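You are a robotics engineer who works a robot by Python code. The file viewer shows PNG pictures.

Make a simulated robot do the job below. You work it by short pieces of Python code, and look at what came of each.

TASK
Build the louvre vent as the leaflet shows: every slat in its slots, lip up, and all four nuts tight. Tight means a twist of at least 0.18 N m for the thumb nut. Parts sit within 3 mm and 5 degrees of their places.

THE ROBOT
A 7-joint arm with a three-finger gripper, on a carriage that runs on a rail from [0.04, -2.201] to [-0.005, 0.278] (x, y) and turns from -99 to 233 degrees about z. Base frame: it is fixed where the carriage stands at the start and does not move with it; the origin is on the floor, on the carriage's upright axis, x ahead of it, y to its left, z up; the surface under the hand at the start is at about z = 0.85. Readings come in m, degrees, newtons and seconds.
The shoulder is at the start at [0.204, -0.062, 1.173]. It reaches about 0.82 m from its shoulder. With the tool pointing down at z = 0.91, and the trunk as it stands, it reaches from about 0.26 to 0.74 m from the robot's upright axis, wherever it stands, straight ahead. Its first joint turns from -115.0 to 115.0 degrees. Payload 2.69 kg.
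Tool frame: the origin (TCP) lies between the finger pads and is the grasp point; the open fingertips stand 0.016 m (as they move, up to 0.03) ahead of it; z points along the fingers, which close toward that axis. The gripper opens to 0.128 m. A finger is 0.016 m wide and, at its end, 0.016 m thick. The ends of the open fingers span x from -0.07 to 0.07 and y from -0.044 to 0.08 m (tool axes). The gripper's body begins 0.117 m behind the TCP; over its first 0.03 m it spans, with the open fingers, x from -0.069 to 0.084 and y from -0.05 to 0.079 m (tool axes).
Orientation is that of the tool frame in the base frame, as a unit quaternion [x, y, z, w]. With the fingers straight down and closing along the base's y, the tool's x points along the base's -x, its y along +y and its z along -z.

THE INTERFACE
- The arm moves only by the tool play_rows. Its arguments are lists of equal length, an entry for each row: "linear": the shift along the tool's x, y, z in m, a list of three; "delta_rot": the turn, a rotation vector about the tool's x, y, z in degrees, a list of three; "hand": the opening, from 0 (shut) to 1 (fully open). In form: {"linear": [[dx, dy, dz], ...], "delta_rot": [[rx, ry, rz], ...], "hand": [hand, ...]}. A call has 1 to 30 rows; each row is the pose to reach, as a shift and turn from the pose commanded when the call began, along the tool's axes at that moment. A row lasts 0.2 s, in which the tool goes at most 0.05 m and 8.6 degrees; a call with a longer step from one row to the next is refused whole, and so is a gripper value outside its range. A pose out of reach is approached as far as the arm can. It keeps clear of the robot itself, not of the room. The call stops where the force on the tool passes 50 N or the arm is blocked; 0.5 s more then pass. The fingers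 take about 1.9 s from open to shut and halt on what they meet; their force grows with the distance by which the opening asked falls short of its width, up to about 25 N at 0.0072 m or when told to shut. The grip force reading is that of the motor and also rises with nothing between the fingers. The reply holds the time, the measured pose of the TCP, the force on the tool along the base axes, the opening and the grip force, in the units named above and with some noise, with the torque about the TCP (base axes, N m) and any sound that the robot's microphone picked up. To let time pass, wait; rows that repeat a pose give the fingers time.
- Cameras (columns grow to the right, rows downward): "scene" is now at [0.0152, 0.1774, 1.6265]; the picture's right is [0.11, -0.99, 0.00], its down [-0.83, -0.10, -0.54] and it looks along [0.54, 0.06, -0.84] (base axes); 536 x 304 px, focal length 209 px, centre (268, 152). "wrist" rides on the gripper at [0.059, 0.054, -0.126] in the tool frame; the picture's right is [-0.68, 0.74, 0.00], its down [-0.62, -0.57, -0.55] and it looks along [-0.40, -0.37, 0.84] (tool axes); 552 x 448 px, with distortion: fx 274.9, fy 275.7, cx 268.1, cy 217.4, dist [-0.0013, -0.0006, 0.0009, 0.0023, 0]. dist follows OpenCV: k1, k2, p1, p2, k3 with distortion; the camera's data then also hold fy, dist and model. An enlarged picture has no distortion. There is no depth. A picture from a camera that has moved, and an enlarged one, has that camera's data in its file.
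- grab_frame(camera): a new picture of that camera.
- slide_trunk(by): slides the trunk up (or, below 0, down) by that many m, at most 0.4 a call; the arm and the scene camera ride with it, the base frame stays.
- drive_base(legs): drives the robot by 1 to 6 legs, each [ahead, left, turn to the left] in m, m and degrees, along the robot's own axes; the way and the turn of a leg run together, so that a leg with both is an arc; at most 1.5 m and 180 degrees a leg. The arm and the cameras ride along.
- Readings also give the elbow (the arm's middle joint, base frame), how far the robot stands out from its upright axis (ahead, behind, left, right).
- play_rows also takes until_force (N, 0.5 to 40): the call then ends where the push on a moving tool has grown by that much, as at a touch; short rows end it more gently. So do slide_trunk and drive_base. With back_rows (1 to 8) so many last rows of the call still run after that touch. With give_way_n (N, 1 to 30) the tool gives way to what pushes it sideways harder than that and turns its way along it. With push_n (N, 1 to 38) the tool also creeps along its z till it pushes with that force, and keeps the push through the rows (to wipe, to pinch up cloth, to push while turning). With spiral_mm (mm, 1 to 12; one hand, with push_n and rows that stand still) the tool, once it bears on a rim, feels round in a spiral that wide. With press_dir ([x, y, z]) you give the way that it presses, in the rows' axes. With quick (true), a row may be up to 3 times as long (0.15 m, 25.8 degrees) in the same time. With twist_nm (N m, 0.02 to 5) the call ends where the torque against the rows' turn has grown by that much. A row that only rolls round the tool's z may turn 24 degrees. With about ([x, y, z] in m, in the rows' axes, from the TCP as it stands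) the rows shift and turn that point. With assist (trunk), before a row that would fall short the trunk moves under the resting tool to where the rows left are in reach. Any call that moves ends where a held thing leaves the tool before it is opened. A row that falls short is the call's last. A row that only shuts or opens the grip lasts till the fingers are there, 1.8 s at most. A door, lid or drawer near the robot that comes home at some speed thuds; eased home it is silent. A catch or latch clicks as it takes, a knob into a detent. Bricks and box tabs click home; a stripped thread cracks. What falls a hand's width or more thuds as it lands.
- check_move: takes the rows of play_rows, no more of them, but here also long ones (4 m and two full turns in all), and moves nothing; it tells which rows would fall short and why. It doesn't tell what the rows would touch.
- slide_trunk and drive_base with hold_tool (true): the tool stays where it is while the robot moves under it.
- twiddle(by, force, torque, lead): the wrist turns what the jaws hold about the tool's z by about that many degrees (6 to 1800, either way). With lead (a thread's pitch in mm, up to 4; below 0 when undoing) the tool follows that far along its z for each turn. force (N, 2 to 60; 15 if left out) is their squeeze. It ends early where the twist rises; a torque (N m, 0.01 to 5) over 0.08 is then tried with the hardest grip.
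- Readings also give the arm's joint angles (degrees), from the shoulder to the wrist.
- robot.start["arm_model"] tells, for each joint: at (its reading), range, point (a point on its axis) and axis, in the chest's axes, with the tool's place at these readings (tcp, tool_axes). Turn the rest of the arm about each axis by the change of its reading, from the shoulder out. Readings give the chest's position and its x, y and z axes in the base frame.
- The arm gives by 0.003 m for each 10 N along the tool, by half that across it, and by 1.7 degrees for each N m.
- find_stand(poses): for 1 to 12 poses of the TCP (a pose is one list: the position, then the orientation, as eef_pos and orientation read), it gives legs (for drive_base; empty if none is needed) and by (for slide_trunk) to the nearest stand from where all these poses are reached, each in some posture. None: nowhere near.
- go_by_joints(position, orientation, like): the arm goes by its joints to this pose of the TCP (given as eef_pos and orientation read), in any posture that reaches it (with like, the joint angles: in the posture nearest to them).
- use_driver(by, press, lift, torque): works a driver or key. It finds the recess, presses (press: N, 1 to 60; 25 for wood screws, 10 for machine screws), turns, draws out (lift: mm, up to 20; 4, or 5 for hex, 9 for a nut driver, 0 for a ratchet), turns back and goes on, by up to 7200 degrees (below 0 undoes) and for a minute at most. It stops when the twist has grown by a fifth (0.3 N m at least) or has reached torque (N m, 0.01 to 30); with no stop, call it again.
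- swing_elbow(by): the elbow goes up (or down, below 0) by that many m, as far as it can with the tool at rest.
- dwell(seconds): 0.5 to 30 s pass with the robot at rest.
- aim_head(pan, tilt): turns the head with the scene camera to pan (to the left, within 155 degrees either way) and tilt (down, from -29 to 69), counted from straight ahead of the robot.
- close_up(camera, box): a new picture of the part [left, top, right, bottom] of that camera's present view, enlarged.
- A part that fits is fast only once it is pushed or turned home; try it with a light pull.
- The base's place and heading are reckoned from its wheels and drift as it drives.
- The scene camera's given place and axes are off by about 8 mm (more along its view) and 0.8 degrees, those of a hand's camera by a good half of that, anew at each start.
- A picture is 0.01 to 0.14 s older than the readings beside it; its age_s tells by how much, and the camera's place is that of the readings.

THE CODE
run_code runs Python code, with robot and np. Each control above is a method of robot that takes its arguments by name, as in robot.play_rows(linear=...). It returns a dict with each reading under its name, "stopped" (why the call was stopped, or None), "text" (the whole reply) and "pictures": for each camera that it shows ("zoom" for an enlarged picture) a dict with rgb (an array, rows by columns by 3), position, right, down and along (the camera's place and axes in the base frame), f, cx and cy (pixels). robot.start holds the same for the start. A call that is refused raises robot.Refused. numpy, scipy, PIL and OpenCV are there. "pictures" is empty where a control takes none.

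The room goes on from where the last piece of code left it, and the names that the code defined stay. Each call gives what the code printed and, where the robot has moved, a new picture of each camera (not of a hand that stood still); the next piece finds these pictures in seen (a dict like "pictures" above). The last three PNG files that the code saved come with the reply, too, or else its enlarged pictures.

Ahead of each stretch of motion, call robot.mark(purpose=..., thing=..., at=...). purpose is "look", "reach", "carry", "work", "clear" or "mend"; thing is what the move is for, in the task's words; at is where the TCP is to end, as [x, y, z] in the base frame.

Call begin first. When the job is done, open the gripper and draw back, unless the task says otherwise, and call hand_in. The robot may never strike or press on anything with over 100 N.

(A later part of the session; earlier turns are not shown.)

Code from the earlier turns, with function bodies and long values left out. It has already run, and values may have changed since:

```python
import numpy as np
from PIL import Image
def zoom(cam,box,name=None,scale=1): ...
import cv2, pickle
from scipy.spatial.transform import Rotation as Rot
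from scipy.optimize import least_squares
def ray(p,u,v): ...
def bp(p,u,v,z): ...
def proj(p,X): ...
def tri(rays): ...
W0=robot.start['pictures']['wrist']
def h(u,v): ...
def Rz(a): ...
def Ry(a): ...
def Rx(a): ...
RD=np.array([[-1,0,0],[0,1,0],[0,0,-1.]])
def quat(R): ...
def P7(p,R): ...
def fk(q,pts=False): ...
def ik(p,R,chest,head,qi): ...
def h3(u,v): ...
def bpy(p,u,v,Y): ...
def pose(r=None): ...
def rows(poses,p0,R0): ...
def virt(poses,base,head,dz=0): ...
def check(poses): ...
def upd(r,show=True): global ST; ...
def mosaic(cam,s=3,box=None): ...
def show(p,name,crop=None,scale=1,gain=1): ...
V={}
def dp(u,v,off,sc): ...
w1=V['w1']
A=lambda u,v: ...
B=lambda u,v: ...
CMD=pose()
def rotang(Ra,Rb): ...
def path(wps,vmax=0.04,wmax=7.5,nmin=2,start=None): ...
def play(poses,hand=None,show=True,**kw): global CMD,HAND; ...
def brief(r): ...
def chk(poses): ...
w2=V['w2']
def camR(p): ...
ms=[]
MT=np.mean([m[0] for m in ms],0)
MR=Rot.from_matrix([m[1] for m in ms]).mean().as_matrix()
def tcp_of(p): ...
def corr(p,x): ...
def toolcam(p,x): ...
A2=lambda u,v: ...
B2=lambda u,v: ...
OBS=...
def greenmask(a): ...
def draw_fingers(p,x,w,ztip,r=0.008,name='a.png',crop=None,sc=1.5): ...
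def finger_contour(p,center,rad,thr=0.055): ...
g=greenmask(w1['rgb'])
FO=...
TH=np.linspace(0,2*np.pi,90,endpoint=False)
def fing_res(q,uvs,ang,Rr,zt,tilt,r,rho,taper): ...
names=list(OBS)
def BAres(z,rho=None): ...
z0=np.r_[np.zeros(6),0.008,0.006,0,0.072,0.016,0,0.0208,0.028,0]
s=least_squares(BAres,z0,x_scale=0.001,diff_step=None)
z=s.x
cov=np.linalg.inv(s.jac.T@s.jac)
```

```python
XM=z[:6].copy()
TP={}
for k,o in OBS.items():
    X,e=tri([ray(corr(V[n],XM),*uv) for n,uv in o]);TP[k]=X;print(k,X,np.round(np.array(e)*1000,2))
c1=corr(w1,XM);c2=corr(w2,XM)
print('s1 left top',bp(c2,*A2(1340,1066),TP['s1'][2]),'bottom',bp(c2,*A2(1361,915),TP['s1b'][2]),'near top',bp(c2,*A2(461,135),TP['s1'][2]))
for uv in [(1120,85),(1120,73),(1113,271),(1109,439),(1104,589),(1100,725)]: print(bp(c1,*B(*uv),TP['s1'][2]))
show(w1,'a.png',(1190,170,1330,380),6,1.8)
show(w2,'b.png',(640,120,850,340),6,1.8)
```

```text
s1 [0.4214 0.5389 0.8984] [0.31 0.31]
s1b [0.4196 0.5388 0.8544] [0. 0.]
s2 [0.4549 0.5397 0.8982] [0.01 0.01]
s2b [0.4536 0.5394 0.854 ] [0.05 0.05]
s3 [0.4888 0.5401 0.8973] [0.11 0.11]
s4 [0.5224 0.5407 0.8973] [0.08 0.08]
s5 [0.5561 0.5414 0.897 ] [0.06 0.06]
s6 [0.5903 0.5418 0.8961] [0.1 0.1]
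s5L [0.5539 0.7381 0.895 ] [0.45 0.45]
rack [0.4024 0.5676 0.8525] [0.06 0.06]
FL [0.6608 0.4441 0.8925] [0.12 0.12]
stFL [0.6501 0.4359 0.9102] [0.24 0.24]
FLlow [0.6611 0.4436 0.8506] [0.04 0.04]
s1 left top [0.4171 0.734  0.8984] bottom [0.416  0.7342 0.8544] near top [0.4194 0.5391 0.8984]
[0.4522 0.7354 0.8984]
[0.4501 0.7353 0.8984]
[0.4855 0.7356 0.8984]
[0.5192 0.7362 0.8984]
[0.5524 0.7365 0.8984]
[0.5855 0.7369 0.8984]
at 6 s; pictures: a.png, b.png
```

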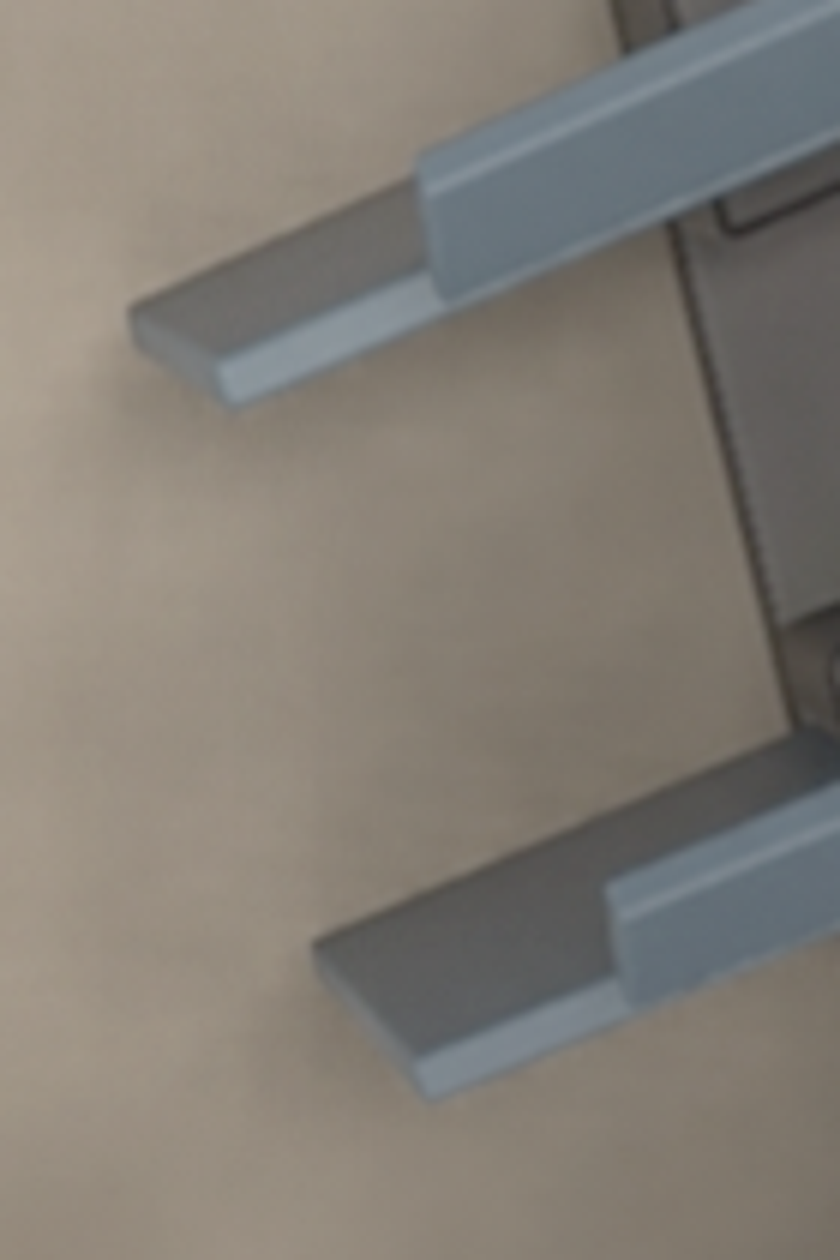

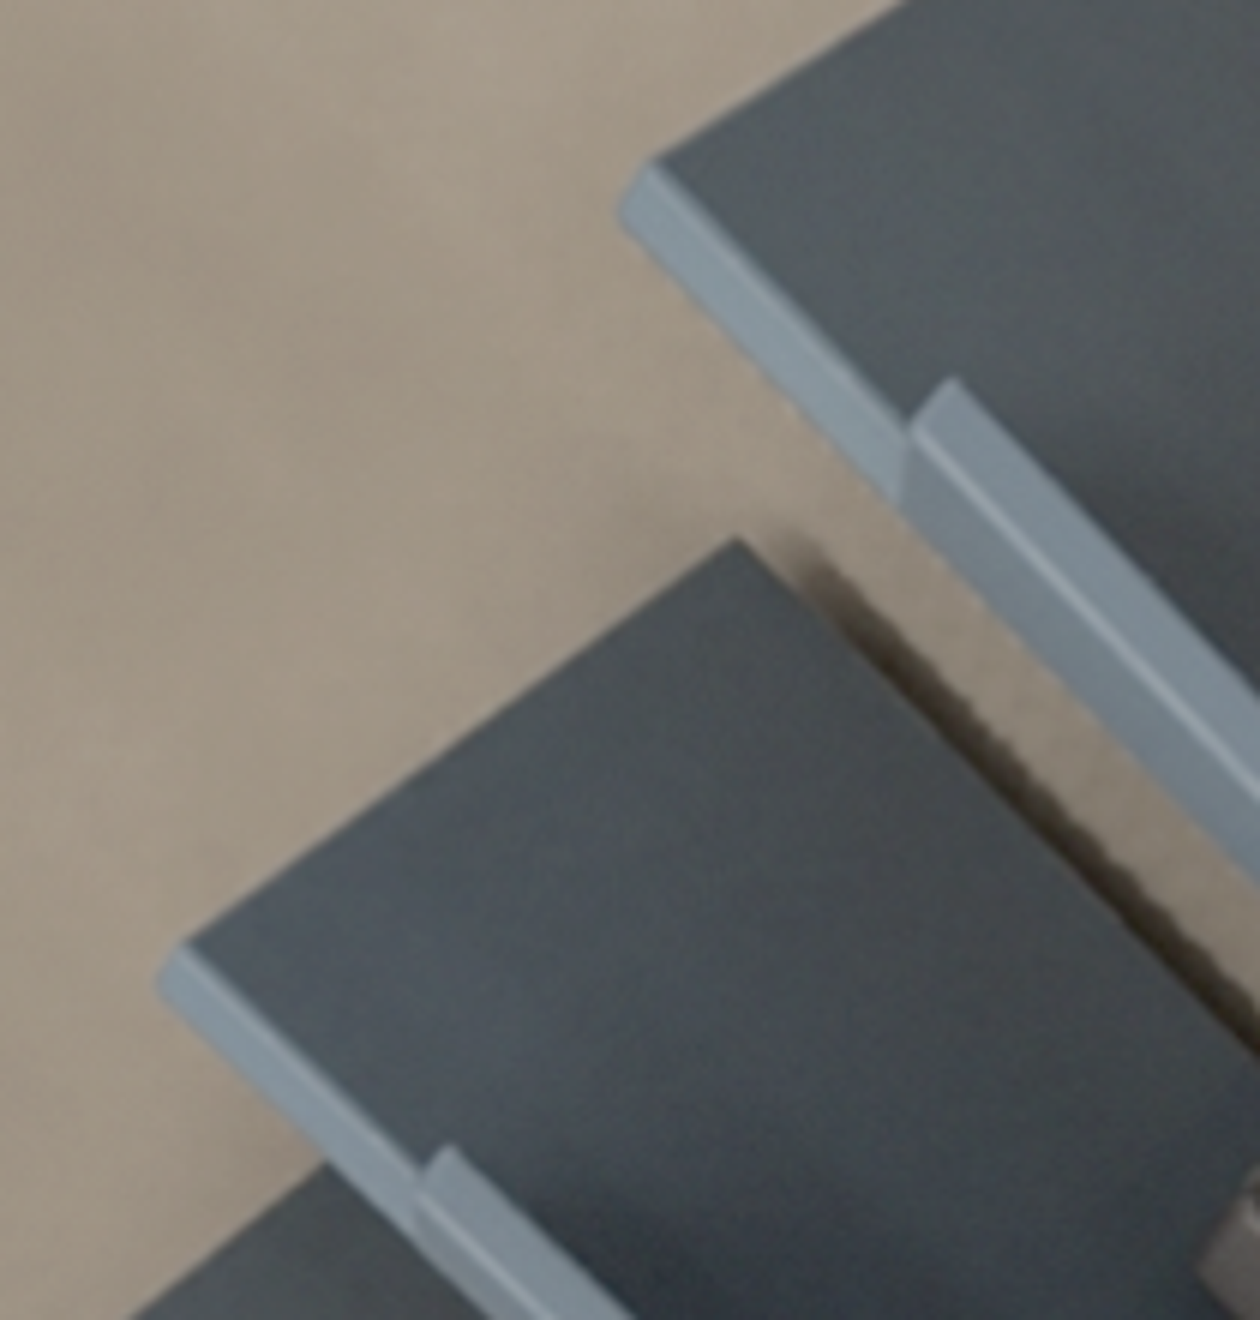

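```python
a1=lambda u,v: dp(u,v,(1190,170),6);b2=lambda u,v: dp(u,v,(640,120),6)
# model points as functions of a parameter dict
PAR=dict(hx=0.528,hy=0.342,hyaw=-9.3,hz=0.893,ha=0.119,hb=0.124,hw=0.024,hl=0.851,sa=0.110,sb=0.115,sz=0.911,
 ryaw=1.0,sl=0.198,stop=0.897,sbot=0.853,st=0.002,lipin=0.011,l1w=0.005,l1v=0.005,l2w=0.0063,l2v=0.0036,**{f'x{i}':0.4195+0.0337*i for i in range(6)},**{f'y{i}':0.638+0.0006*i for i in range(6)})
def HP(P,X,Y,Z): return np.array([P['hx'],P['hy'],0])+Rz(P['hyaw'])@np.array([X,Y,Z])
def SP(P,i,w,y,Z): return np.array([P[f'x{i}'],P[f'y{i}'],0])+Rz(P['ryaw'])@np.array([-w,y,Z])
PO=[]
def add(view,uv,fn): PO.append((view,uv,fn))
def hc(sx,sy,kind):
    if kind=='o': return lambda P: HP(P,sx*P['ha'],sy*P['hb'],P['hz'])
    if kind=='i': return lambda P: HP(P,sx*(P['ha']-P['hw']),sy*(P['hb']-P['hw']),P['hz'])
    if kind=='l': return lambda P: HP(P,sx*P['ha'],sy*P['hb'],P['hl'])
    if kind=='s': return lambda P: HP(P,sx*P['sa'],sy*P['sb'],P['sz'])
for uv,k in [((61,319),(-1,-1,'o')),((991,111),(-1,1,'o')),((1137,884),(1,1,'o')),((191,389),(-1,-1,'i')),((917,234),(-1,1,'i')),((1053,838),(1,1,'i')),((475,933),(1,-1,'i')),
 ((142,278),(-1,-1,'l')),((992,87),(-1,1,'l')),((1127,815),(1,1,'l')),((77,369),(-1,-1,'s')),((959,176),(-1,1,'s')),((1106,899),(1,1,'s')),((436,1003),(1,-1,'s'))]: add('w1',A(*uv),hc(*k))
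for uv,k in [((145,750),(1,1,'o')),((25,731),(1,1,'s')),((307,653),(1,1,'l')),((44,586),(1,1,'i'))]: add('w2',B2(*uv),hc(*k))
def sc_(i,side,kind):
    if kind=='tf': return lambda P: SP(P,i,0,side*P['sl']/2,P['stop'])
    if kind=='tn': return lambda P: SP(P,i,P['st'],side*P['sl']/2,P['stop'])
    if kind=='bn': return lambda P: SP(P,i,P['st'],side*P['sl']/2,P['sbot'])
    if kind=='l0': return lambda P: SP(P,i,0,side*(P['sl']/2-P['lipin']),P['stop'])
    if kind=='l1': return lambda P: SP(P,i,P['l1w'],side*(P['sl']/2-P['lipin']),P['stop']+P['l1v'])
    if kind=='l2': return lambda P: SP(P,i,P['l2w'],side*(P['sl']/2-P['lipin']),P['stop']+P['l2v'])
for uv,k in [((232,409),(0,-1,'tf')),((218,365),(0,-1,'tn')),((128,312),(0,-1,'bn')),((443,305),(0,-1,'l0')),((428,193),(0,-1,'l1')),((418,162),(0,-1,'l2')),((432,1104),(1,-1,'tf')),((415,1062),(1,-1,'tn')),((312,946),(1,-1,'bn')),((632,1008),(1,-1,'l0')),((618,920),(1,-1,'l1')),((606,884),(1,-1,'l2'))]: add('w1',a1(*uv),sc_(*k))
for uv,k in [((617,210),(0,-1,'tf')),((651,161),(0,-1,'tn')),((897,505),(0,-1,'l0')),((908,428),(0,-1,'l1')),((953,377),(0,-1,'l2')),((157,985),(1,-1,'tf')),((185,940),(1,-1,'tn')),((737,538),(1,-1,'bn')),((413,1185),(1,-1,'l1')),((450,1145),(1,-1,'l2'))]: add('w2',b2(*uv),sc_(*k))
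for uv,k in [((198,639),(2,-1,'tf')),((236,772),(3,-1,'tf')),((271,893),(4,-1,'tf')),((302,1005),(5,-1,'tf')),((1120,85),(1,1,'tf')),((1113,271),(2,1,'tf')),((1109,439),(3,1,'tf')),((1104,589),(4,1,'tf')),((1100,725),(5,1,'tf')),((1078,74),(1,1,'l1')),((991,254),(2,1,'bn')),((993,407),(3,1,'bn')),((993,547),(4,1,'bn'))]: add('w1',B(*uv),sc_(*k))
for uv,k in [((590,54),(0,-1,'bn')),((258,475),(2,-1,'tf')),((183,600),(3,-1,'tf')),((120,705),(4,-1,'tf')),((66,795),(5,-1,'tf')),((1340,1066),(0,1,'tf')),((1361,915),(0,1,'bn')),((860,1289),(4,1,'tf'))]: add('w2',A2(*uv),sc_(*k))
def vcorr(p,x,d):
    q=corr(p,x);R=Rot.from_rotvec(d[3:]).as_matrix()@camR(q);q['position']=q['position']+d[:3];q['right'],q['down'],q['along']=R.T;return q
def BA(views,verbose=True):
    global XM,PAR,VD,FG
    keys=list(PAR);sc=np.array([1. if 'yaw' in k else 0.01 for k in keys]);nk=len(keys)
    z0=np.r_[XM,FG,[PAR[k] for k in keys],np.concatenate([VD.get(v,np.zeros(6)) for v in views])]
    def f(z,parts=False):
        x=z[:6];fg=z[6:14];P=dict(zip(keys,z[14:14+nk]));D=z[14+nk:].reshape(-1,6)
        res=[x[:3]/0.004,x[3:]/0.007,[(fg[0]-0.008)/0.001],[(fg[3]-0.016)/0.0006],[(fg[6]-0.030)/0.0006],(D[:,:3]/0.0005).ravel(),(D[:,3:]/0.001).ravel(),(z[14:14+nk]-z0[14:14+nk])/sc/10]
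        for i,n in enumerate(('w1','w2')):
            off,s_,Dd=FO[n];q=toolcam(V[n],x)
            for ang,pts in Dd.items(): res.append(fing_res(q,[dp(u,v,off,s_) for u,v in pts],ang,fg[2+3*i],fg[3+3*i],fg[4+3*i],fg[0],fg[1],0)/0.0004)
        Q={v:vcorr(V[v],x,D[i]) for i,v in enumerate(views)}
        pr=np.array([proj(Q[v],fn(P))[0]-uv for v,uv,fn in PO if v in Q])
        if parts: return pr
        return np.concatenate(res+[pr.ravel()/1.0])
    s=least_squares(f,z0,x_scale=np.r_[np.ones(14)*0.001,sc/10,np.ones(6*len(views))*0.001],loss='soft_l1',f_scale=2)
    z=s.x;XM=z[:6];FG=z[6:14];PAR=dict(zip(keys,z[14:14+nk]));VD.update({v:z[14+nk:].reshape(-1,6)[i] for i,v in enumerate(views)})
    sd=np.sqrt(np.diag(np.linalg.pinv(s.jac.T@s.jac)))
    if verbose:
        print('mount',XM[:3]*1000,np.degrees(XM[3:]),'sd',sd[:3]*1000,np.degrees(sd[3:6]));print('finger',FG*1000)
        print({k:(round(PAR[k],4),round(sd[14+i]*1000,1)) for i,k in enumerate(keys)})
        for v in views: print(v,VD[v][:3]*1000,np.degrees(VD[v][3:]))
        pr=f(z,True);print('rms',np.sqrt((pr**2).mean()),'max',np.abs(pr).max(),np.argsort(-np.abs(pr).max(1))[:4])
VD={};FG=np.r_[z[6:8],z[9:15]]
np.set_printoptions(legacy='1.25')
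BA(['w1','w2'])
```

```text
mount [4.5938 0.1515 1.8879] [ 0.336  -0.2294  0.3458] sd [0.6788 0.6376 1.7159] [0.0901 0.0921 0.0923]
finger [ 7.7415 -0.0662 71.8916 16.0629 22.9404 20.535  29.9638 19.067 ]
{'hx': (0.524, 1.4), 'hy': (0.3412, 1.1), 'hyaw': (-9.6092, 106.2), 'hz': (0.8947, 2.2), 'ha': (0.118, 0.6), 'hb': (0.1229, 0.6), 'hw': (0.0237, 0.2), 'hl': (0.853, 2.3), 'sa': (0.1082, 0.6), 'sb': (0.1134, 0.6), 'sz': (0.9122, 2.1), 'ryaw': (1.016, 110.2), 'sl': (0.1955, 0.9), 'stop': (0.8984, 1.9), 'sbot': (0.8555, 2.1), 'st': (0.0019, 0.1), 'lipin': (0.0108, 0.1), 'l1w': (0.0056, 0.2), 'l1v': (0.006, 0.3), 'l2w': (0.007, 0.2), 'l2v': (0.0046, 0.5), 'x0': (0.4193, 1.1), 'x1': (0.4529, 1.1), 'x2': (0.4865, 1.2), 'x3': (0.5202, 1.3), 'x4': (0.5538, 1.5), 'x5': (0.5872, 1.6), 'y0': (0.6354, 0.7), 'y1': (0.636, 0.7), 'y2': (0.6367, 0.8), 'y3': (0.6374, 0.8), 'y4': (0.6379, 0.8), 'y5': (0.6384, 0.8)}
w1 [-0.1552  0.0326  0.0991] [-0.003   0.0072  0.0287]
w2 [ 0.1553 -0.0322 -0.0993] [ 0.0157 -0.0192 -0.0265]
rms 0.5554767662767215 max 2.198128312405288 [58 17 14 13]
at 6 s; pictures: none, as the robot has not moved
```

```python
def slat_grasp(i,phi=20,cy=0.0009,cz=0.0187):
    R=Rz(PAR['ryaw'])@Ry(-phi)@Rz(90)@RD
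    return SP(PAR,i,0,0,PAR['stop'])-R@np.array([0,cy,cz]),R
g=slat_grasp(0);print(g[0])
pre=(g[0]-g[1][:,2]*0.03,g[1])
robot.mark(purpose='reach',thing='first slat',at=g[0].tolist())
r=play(path([pre,g],vmax=0.018))
V['w3']=mosaic('wrist',4,(70,0,405,320));w3=V['w3']
show(w3,'a.png',None,1.1,1.8)
```

```text
[0.4137 0.6353 0.9163]
time_s: 7.7 | eef_pos: [0.4142, 0.6375, 0.9156] | ft_force: [1.1, 0.4, -0.8] | wrist_torque: [0.0, -0.02, -0.02] | grip_width: 0.025 | grasp_force: 0.1 | joint angles: [14.1, -64.4, 45.1, 107.9, -52.6, 31.9, 13.2] | joints allow a turn about the tool's z of: [220.0, -210.0] err mm [ 0.5  2.2 -0.7] deg [ 0.02 -0.04 -0.19]
at 8 s; pictures: scene, wrist, a.png
```

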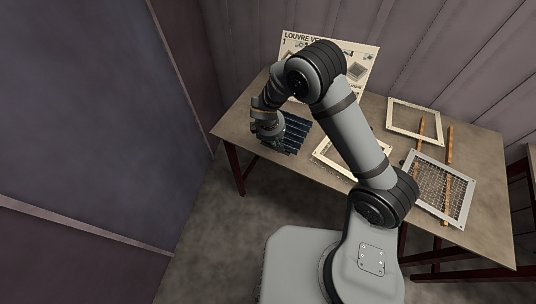

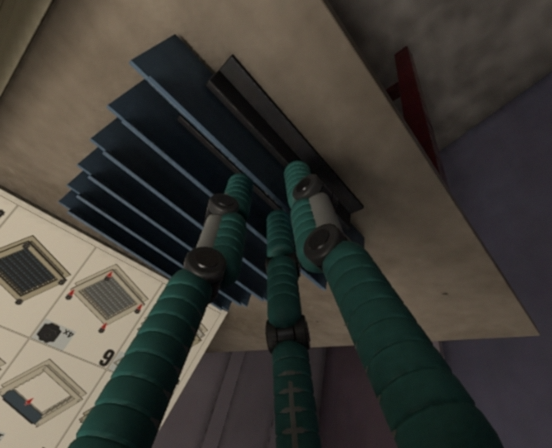

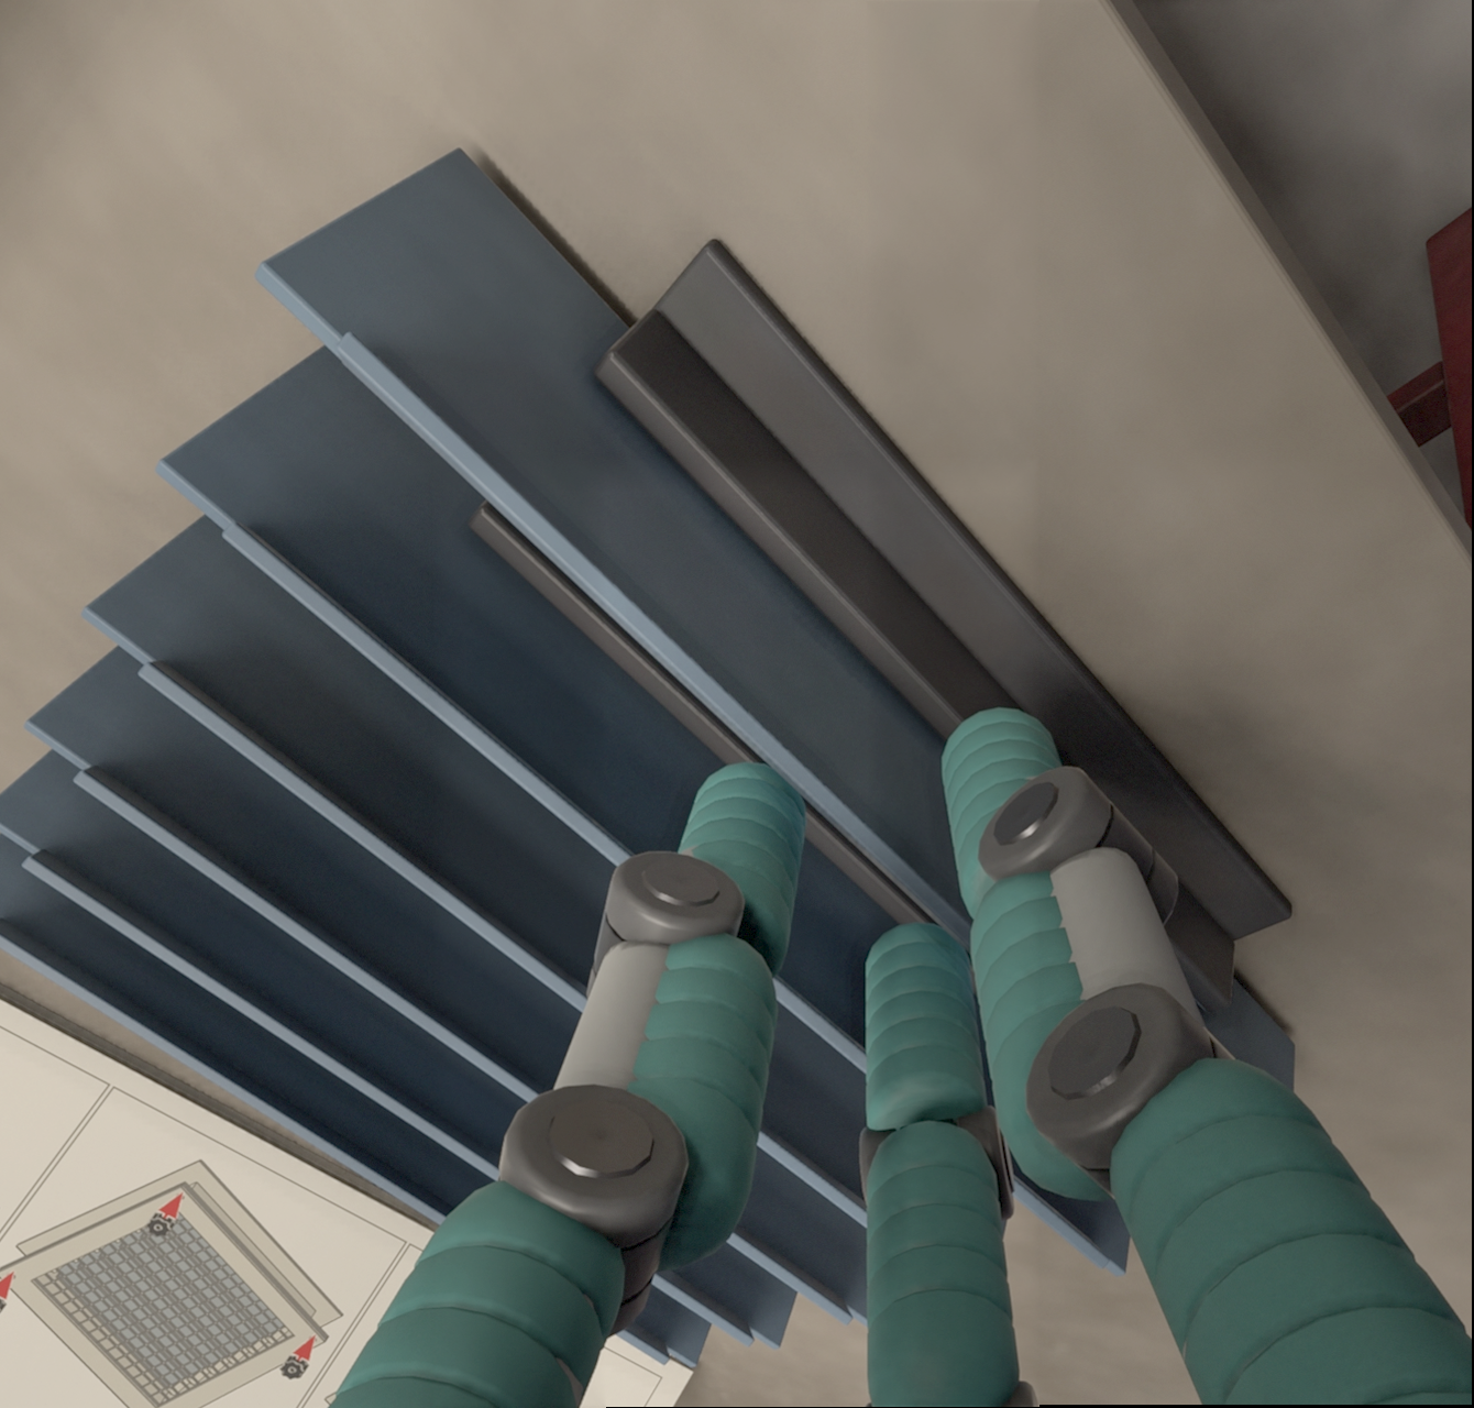

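```python
A3=lambda u,v: dp(u,v,(0,0),1.1)
for uv,k in [((255,274),(0,-1,'tf')),((263,262),(0,-1,'tn')),((460,148),(0,-1,'bn')),((348,333),(0,-1,'l2')),((155,468),(1,-1,'tf')),((82,613),(2,-1,'tf')),((25,725),(3,-1,'tf')),((1123,1274),(0,1,'tf')),((1294,1044),(0,1,'bn')),((777,1348),(3,1,'tf')),((694,1368),(4,1,'tf'))]:
    print(k,proj(corr(w3,XM),sc_(*k)(PAR))[0]-A3(*uv));add('w3',A3(*uv),sc_(*k))
BA(['w1','w2','w3'])
tp,tR=tcp_of(w3);print('tcp from cam',tp,'cmd',CMD[0],'read',pose()[0])
tp=tp+VD['w3'][:3]
print('corner in tool',tR.T@(SP(PAR,0,0,0,PAR['stop'])-tp))
```

```text
(0, -1, 'tf') [-19.2795 -14.2022]
(0, -1, 'tn') [-20.7101 -15.2675]
(0, -1, 'bn') [-15.1668 -15.1506]
(0, -1, 'l2') [-18.3587 -16.248 ]
(1, -1, 'tf') [-17.4678  -9.2484]
(2, -1, 'tf') [-16.009   -5.7944]
(3, -1, 'tf') [-14.7605  -2.9207]
(0, 1, 'tf') [140.902 -32.389]
(0, 1, 'bn') [-0.3156 -2.91  ]
(3, 1, 'tf') [ 81.9962 -18.0994]
(4, 1, 'tf') [ 70.0654 -17.4677]
mount [4.1452 0.1671 0.174 ] [ 0.3433 -0.0497  0.3477] sd [0.6163 0.5867 1.6753] [0.084  0.0925 0.0917]
finger [ 7.7486  1.9041 71.8668 15.9396 20.5969 20.5184 30.0025 18.5902]
{'hx': (0.5236, 1.2), 'hy': (0.3406, 0.9), 'hyaw': (-9.6821, 108.6), 'hz': (0.8964, 1.9), 'ha': (0.1179, 0.5), 'hb': (0.123, 0.4), 'hw': (0.0237, 0.2), 'hl': (0.8547, 2.0), 'sa': (0.108, 0.5), 'sb': (0.1135, 0.4), 'sz': (0.9139, 1.8), 'ryaw': (0.905, 112.1), 'sl': (0.1956, 0.7), 'stop': (0.8994, 1.6), 'sbot': (0.8562, 1.7), 'st': (0.002, 0.1), 'lipin': (0.0109, 0.1), 'l1w': (0.0057, 0.2), 'l1v': (0.0061, 0.3), 'l2w': (0.0068, 0.2), 'l2v': (0.0042, 0.3), 'x0': (0.4195, 1.0), 'x1': (0.4532, 1.0), 'x2': (0.4867, 1.1), 'x3': (0.5206, 1.1), 'x4': (0.5542, 1.2), 'x5': (0.5876, 1.3), 'y0': (0.6351, 0.6), 'y1': (0.6357, 0.6), 'y2': (0.6365, 0.6), 'y3': (0.6371, 0.6), 'y4':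 (0.6374, 0.7), 'y5': (0.6379, 0.7)}
w1 [0.0891 0.0142 0.1376] [ 0.0077 -0.0474 -0.0651]
w2 [ 0.5037  0.0574 -0.3148] [ 0.0502 -0.0187 -0.0601]
w3 [-0.6394 -0.0716  0.166 ] [-1.3198  0.0033  0.3598]
rms 13.89991656504069 max 133.456416054152 [68 70 71 69]
tcp from cam [0.4146 0.6387 0.9164] cmd [0.4137 0.6353 0.9163] read [0.4142 0.6375 0.9156]
corner in tool [0.0036 0.0006 0.018 ]
at 8 s; pictures: none, as the robot has not moved
```

```python
PO[:]=[o for o in PO if o[0]!='w3'];VD['w3']=np.zeros(6)
for uv,k in [((255,274),(0,-1,'tf')),((263,262),(0,-1,'tn')),((460,148),(0,-1,'bn')),((348,333),(0,-1,'l2')),((155,468),(1,-1,'tf')),((82,613),(2,-1,'tf')),((25,725),(3,-1,'tf')),((1123,1274),(1,1,'tf')),((1294,1044),(0,1,'bn')),((777,1348),(4,1,'tf')),((694,1368),(5,1,'tf'))]:
    print(k,proj(corr(w3,XM),sc_(*k)(PAR))[0]-A3(*uv));add('w3',A3(*uv),sc_(*k))
BA(['w1','w2','w3'])
for n in ('w1','w2','w3'):
    tp,tR=tcp_of(V[n]);print(n,tp-V[n]['tcp'][0],Rot.from_matrix(tR@V[n]['tcp'][1].T).as_rotvec(degrees=True),V[n]['spread'])
print(Rot.from_matrix(tR@CMD[1].T).as_rotvec(degrees=True))
print(seen['wrist']['position'],w3['position'])
```

```text
(0, -1, 'tf') [-20.2543 -14.6318]
(0, -1, 'tn') [-21.27   -16.5347]
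(0, -1, 'bn') [-14.5677 -15.552 ]
(0, -1, 'l2') [-18.1209 -16.5813]
(1, -1, 'tf') [-17.6053  -9.8574]
(2, -1, 'tf') [-14.9703  -6.4668]
(3, -1, 'tf') [-14.0405  -3.7415]
(1, 1, 'tf') [-11.7969  -0.5528]
(0, 1, 'bn') [-3.5244 -3.8916]
(4, 1, 'tf') [-8.5052  0.3221]
(5, 1, 'tf') [-7.6068 -1.7214]
mount [5.0538 0.4335 0.419 ] [ 0.3033 -0.2468  0.3403] sd [0.6284 0.5647 1.6581] [0.0709 0.0806 0.0907]
finger [ 7.7961  0.5585 72.3538 15.9748 22.9798 20.666  29.9951 18.9045]
{'hx': (0.5246, 1.1), 'hy': (0.3405, 0.9), 'hyaw': (-9.613, 103.1), 'hz': (0.894, 1.8), 'ha': (0.1187, 0.5), 'hb': (0.1236, 0.4), 'hw': (0.0239, 0.2), 'hl': (0.852, 1.9), 'sa': (0.1088, 0.5), 'sb': (0.114, 0.4), 'sz': (0.9116, 1.8), 'ryaw': (0.995, 106.1), 'sl': (0.1967, 0.6), 'stop': (0.898, 1.6), 'sbot': (0.8548, 1.6), 'st': (0.0018, 0.1), 'lipin': (0.0109, 0.1), 'l1w': (0.0056, 0.2), 'l1v': (0.0061, 0.3), 'l2w': (0.007, 0.2), 'l2v': (0.0049, 0.3), 'x0': (0.4193, 0.9), 'x1': (0.453, 1.0), 'x2': (0.4867, 1.0), 'x3': (0.5206, 1.1), 'x4': (0.5544, 1.1), 'x5': (0.5881, 1.2), 'y0': (0.6365, 0.6), 'y1': (0.637, 0.6), 'y2': (0.6377, 0.6), 'y3': (0.6383, 0.7), 'y4': (0.6389, 0.7), 'y5': (0.6395, 0.7)}
w1 [-0.0156  0.0007  0.1768] [-0.0072 -0.0044  0.0266]
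w2 [ 0.3521  0.8732 -0.4717] [ 0.0504 -0.0109 -0.0327]
w3 [-0.3337 -0.8752  0.2613] [-0.0336  0.0021  0.0104]
rms 0.6787468425173478 max 3.451570290975269 [68 58 69 13]
w1 [0.0009 0.0008 0.0005] [ 0.0704 -0.014   0.024 ] [0. 0. 0.]
w2 [ 0.0009 -0.0002  0.0007] [-0.0501  0.0184  0.0132] [0. 0. 0.]
w3 [0.0004 0.0012 0.0008] [0.1275 0.2153 0.0386] [0. 0. 0.]
[ 0.1464  0.1716 -0.1509]
[0.3203 0.5785 1.016 ] [0.3203 0.5785 1.016 ]
at 8 s; pictures: none, as the robot has not moved
```

```python
def tool_from_cam(q):
    R=camR(q)@MR.T@Rot.from_rotvec(XM[3:]).as_matrix().T
    return q['position']-R@(MT+XM[:3]),R
tp,tR=tool_from_cam(vcorr(w3,XM,VD['w3']))
print(tp,CMD[0])
print('corner in tool',tR.T@(SP(PAR,0,0,0,PAR['stop'])-tp))
```

```text
[0.4142 0.6378 0.9166] [0.4137 0.6353 0.9163]
corner in tool [0.0014 0.0016 0.0192]
at 8 s; pictures: none, as the robot has not moved
```

```python
r=play([CMD],hand=0.0)
V['w4']=mosaic('wrist',4,(100,20,372,310));w4=V['w4']
show(w4,'a.png',None,1.2,1.8)
```

```text
time_s: 8.7 | eef_pos: [0.4139, 0.637, 0.9155] | ft_force: [-1.2, 1.0, -0.6] | mean force: [-0.73, -0.31, -0.04] | wrist_torque: [-0.02, 0.07, -0.01] | grip_width: 0.0123 | grasp_force: 24.7 | joint angles: [14.1, -64.3, 45.0, 108.0, -52.4, 31.7, 12.9] | joints allow a turn about the tool's z of: [220.0, -210.0] err mm [ 0.2  1.7 -0.8] deg [-0.08  0.05 -0.12]
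at 9 s; pictures: scene, wrist, a.png
```

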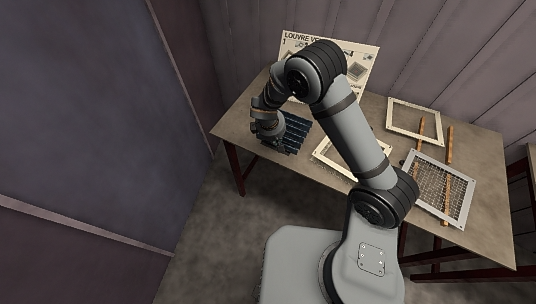

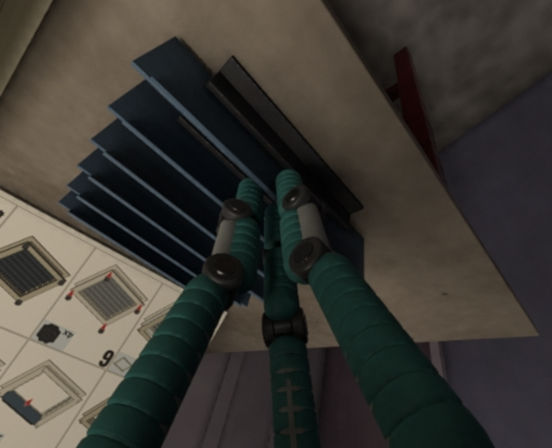

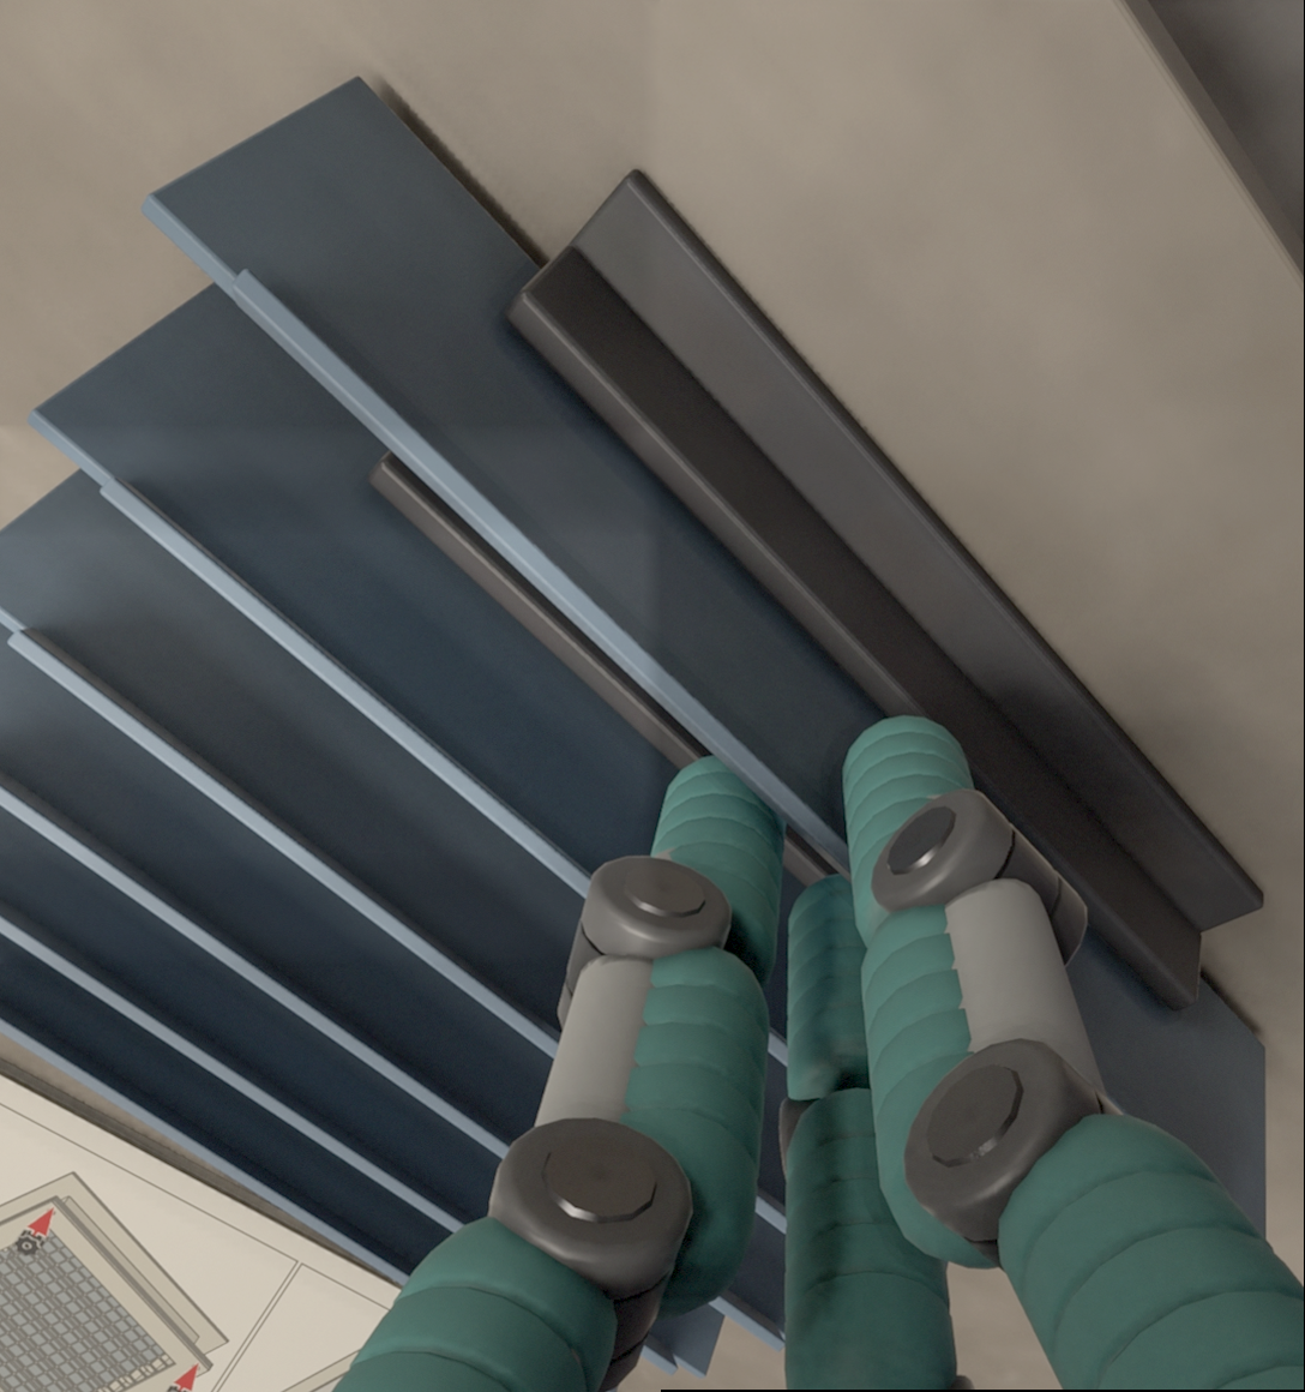

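```python
# slat frame: origin mid of the convex top corner; x along length (tool x), y toward the lip side, z down the plate
SL_t=np.array([0.001,0.001,0.019]);SL_R=Rx(-20)
print('check',CMD[1]@SL_R)
def slat_target(X,Z,theta,Y=0.0):
    """slat pose with the middle of its bottom edge at housing (X,Y,Z), leaning theta toward the robot"""
    Rs=Rz(PAR['hyaw'])@Ry(-theta)@Rz(-90)@RD
    H=PAR['stop']-PAR['sbot']
    return HP(PAR,X,Y,Z)-Rs@np.array([0,0.001,H]),Rs
def tool_for(sp):
    R=sp[1]@SL_R.T;return sp[0]-R@SL_t,R
hov=tool_for(slat_target(-0.080-0.018,0.886+0.030,35));print(hov)
lift=(CMD[0]+[0,0,0.065],CMD[1])
m1=(np.array([0.42,0.56,1.0]),Rz(1+56)@Ry(-12)@Rz(90)@RD)
def mixR(Ra,Rb,t,turn):
    # blend the tool's z linearly and spin about it by 'turn' degrees of heading
    za=Ra[:,2]*(1-t)+Rb[:,2]*t;za/=np.linalg.norm(za)
    y=Rz(turn*t)@np.r_[Ra[:2,1],0];y-=za*(y@za);y/=np.linalg.norm(y)
    return np.c_[np.cross(y,za),y,za]
def carry_wps(a,b,turn,zc,n=5):
    out=[]
    for t in np.linspace(0,1,n+1)[1:-1]:
        p=a[0]*(1-t)+b[0]*t;p[2]=max(p[2],zc) ;out.append((p,mixR(a[1],b[1],t,turn)))
    return out
turn=180+PAR['hyaw']-PAR['ryaw']
wps=[lift]+carry_wps(lift,hov,turn,0.992)+[hov]
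print(chk(wps+[tool_for(slat_target(-0.072,0.878,35))]))
```

```text
check [[ 0.0177 -0.9998 -0.    ]
 [-0.9998 -0.0177  0.    ]
 [-0.      0.     -1.    ]]
(array([0.3968, 0.3612, 0.9689]), array([[ 0.167 ,  0.9524,  0.2552],
       [ 0.986 , -0.1613, -0.0432],
       [-0.    ,  0.2588, -0.9659]]))
every row is in reach
at 9 s; pictures: scene, wrist
```

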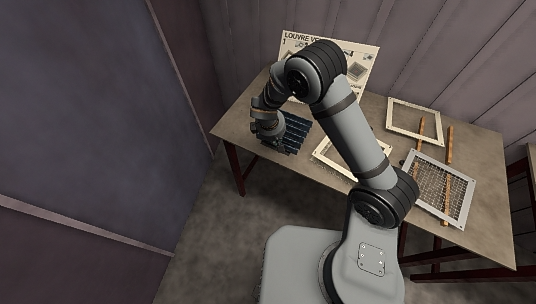

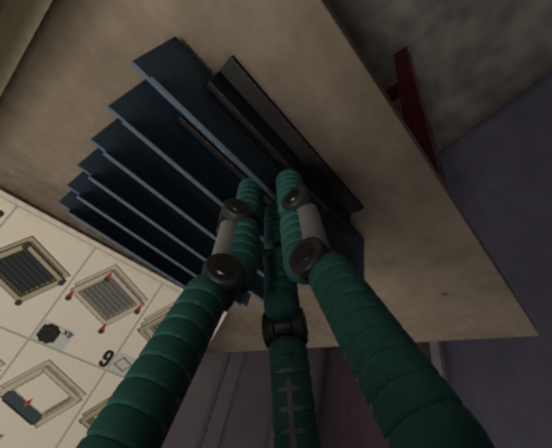

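```python
robot.mark(purpose='carry',thing='first slat',at=tool_for(slat_target(-0.072,0.878,35))[0].tolist())
r=play(path([lift],vmax=0.02))
```

```text
time_s: 10.2 | eef_pos: [0.4129, 0.6353, 0.9825] | ft_force: [-0.5, 0.3, 0.1] | wrist_torque: [0.03, -0.01, 0.01] | grip_width: 0.0123 | grasp_force: 25.3 | joint angles: [10.2, -59.7, 33.7, 110.1, -45.1, 39.9, -1.1] | joints allow a turn about the tool's z of: [220.0, -170.0] err mm [-0.8 -0.   1.2] deg [ 0.01 -0.03 -0.11]
at 10 s; pictures: scene, wrist
```

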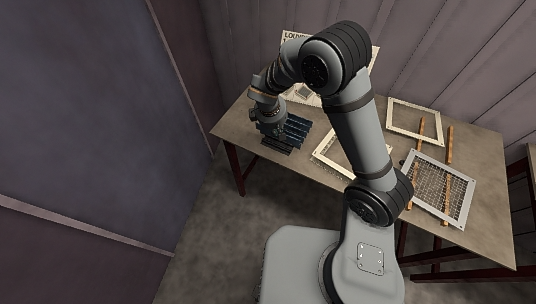

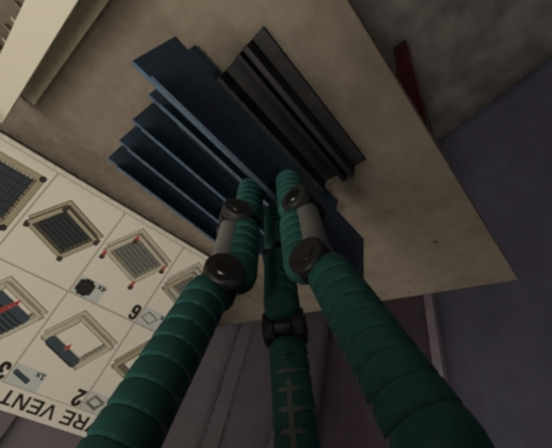

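```python
pp=path(wps[1:],vmax=0.03,wmax=7.8);print(len(pp))
r=play(pp)
V['w5']=mosaic('wrist',4,(0,0,540,445));w5=V['w5']
show(w5,'a.png',None,0.72,1.5)
```

```text
24
time_s: 15.4 | eef_pos: [0.3963, 0.3607, 0.9695] | ft_force: [0.7, -0.4, -0.5] | wrist_torque: [-0.04, -0.02, 0.02] | grip_width: 0.0123 | grasp_force: 24.6 | joint angles: [47.8, -78.7, 17.6, 146.0, -60.4, 18.5, -158.4] | joints allow a turn about the tool's z of: [220.0, -10.0] err mm [-0.5 -0.5  0.6] deg [ 0.27 -0.03  0.07]
at 15 s; pictures: scene, wrist, a.png
```

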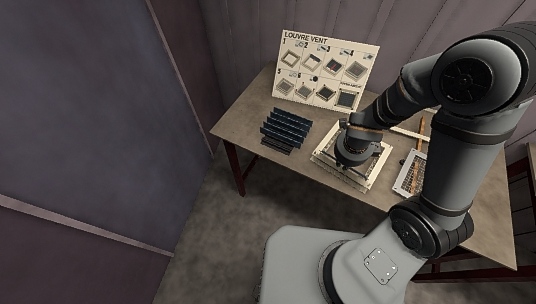

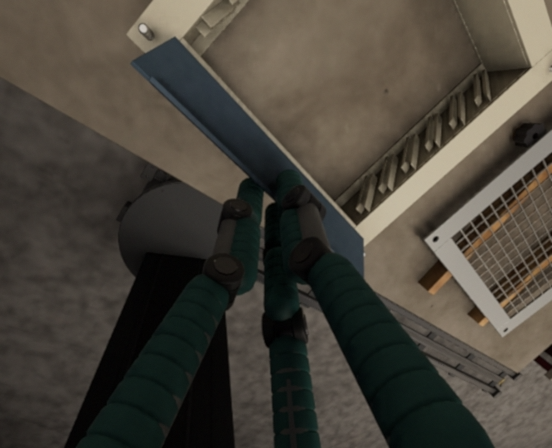

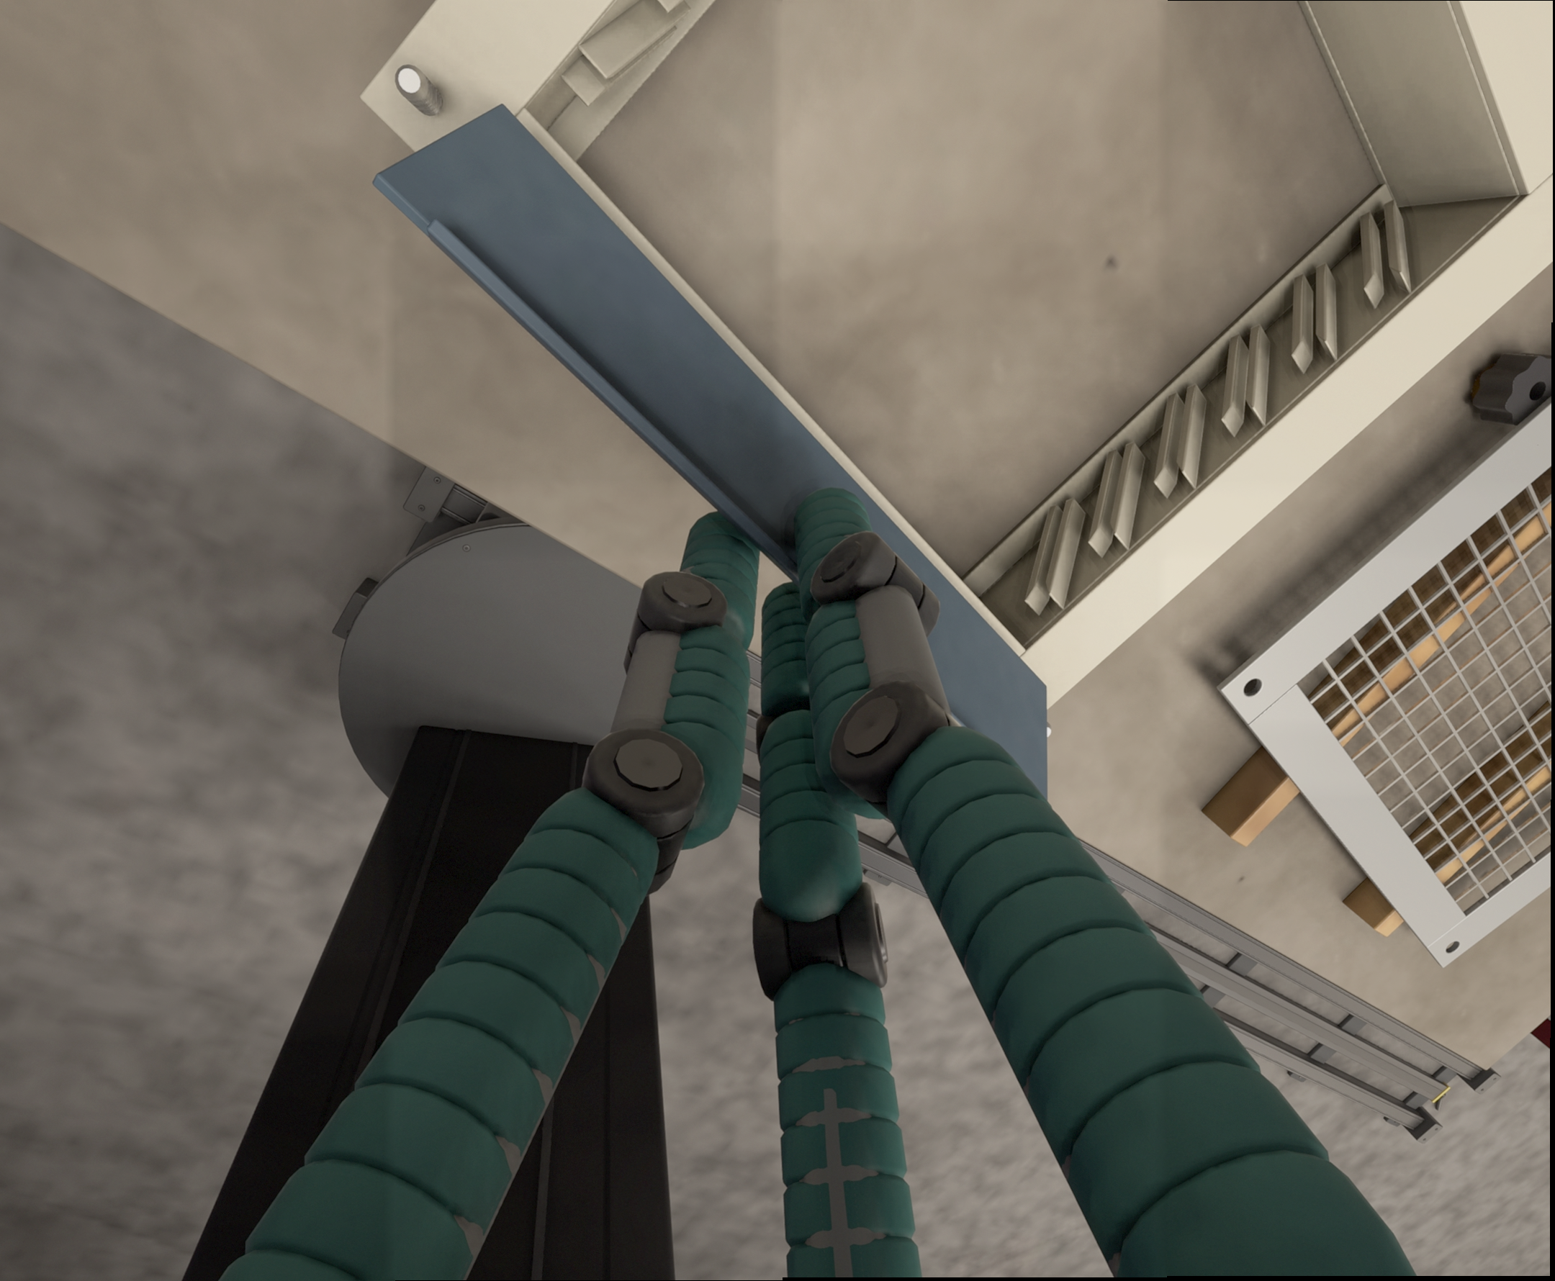

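```python
show(w5,'a.png',(480,0,1020,400),2.8,1.5)
show(w5,'b.png',(1320,520,1760,1060),2.8,1.5)
show(w5,'c.png',(1680,200,2160,620),2.8,1.5)
```

```text
at 15 s; pictures: a.png, b.png, c.png
```

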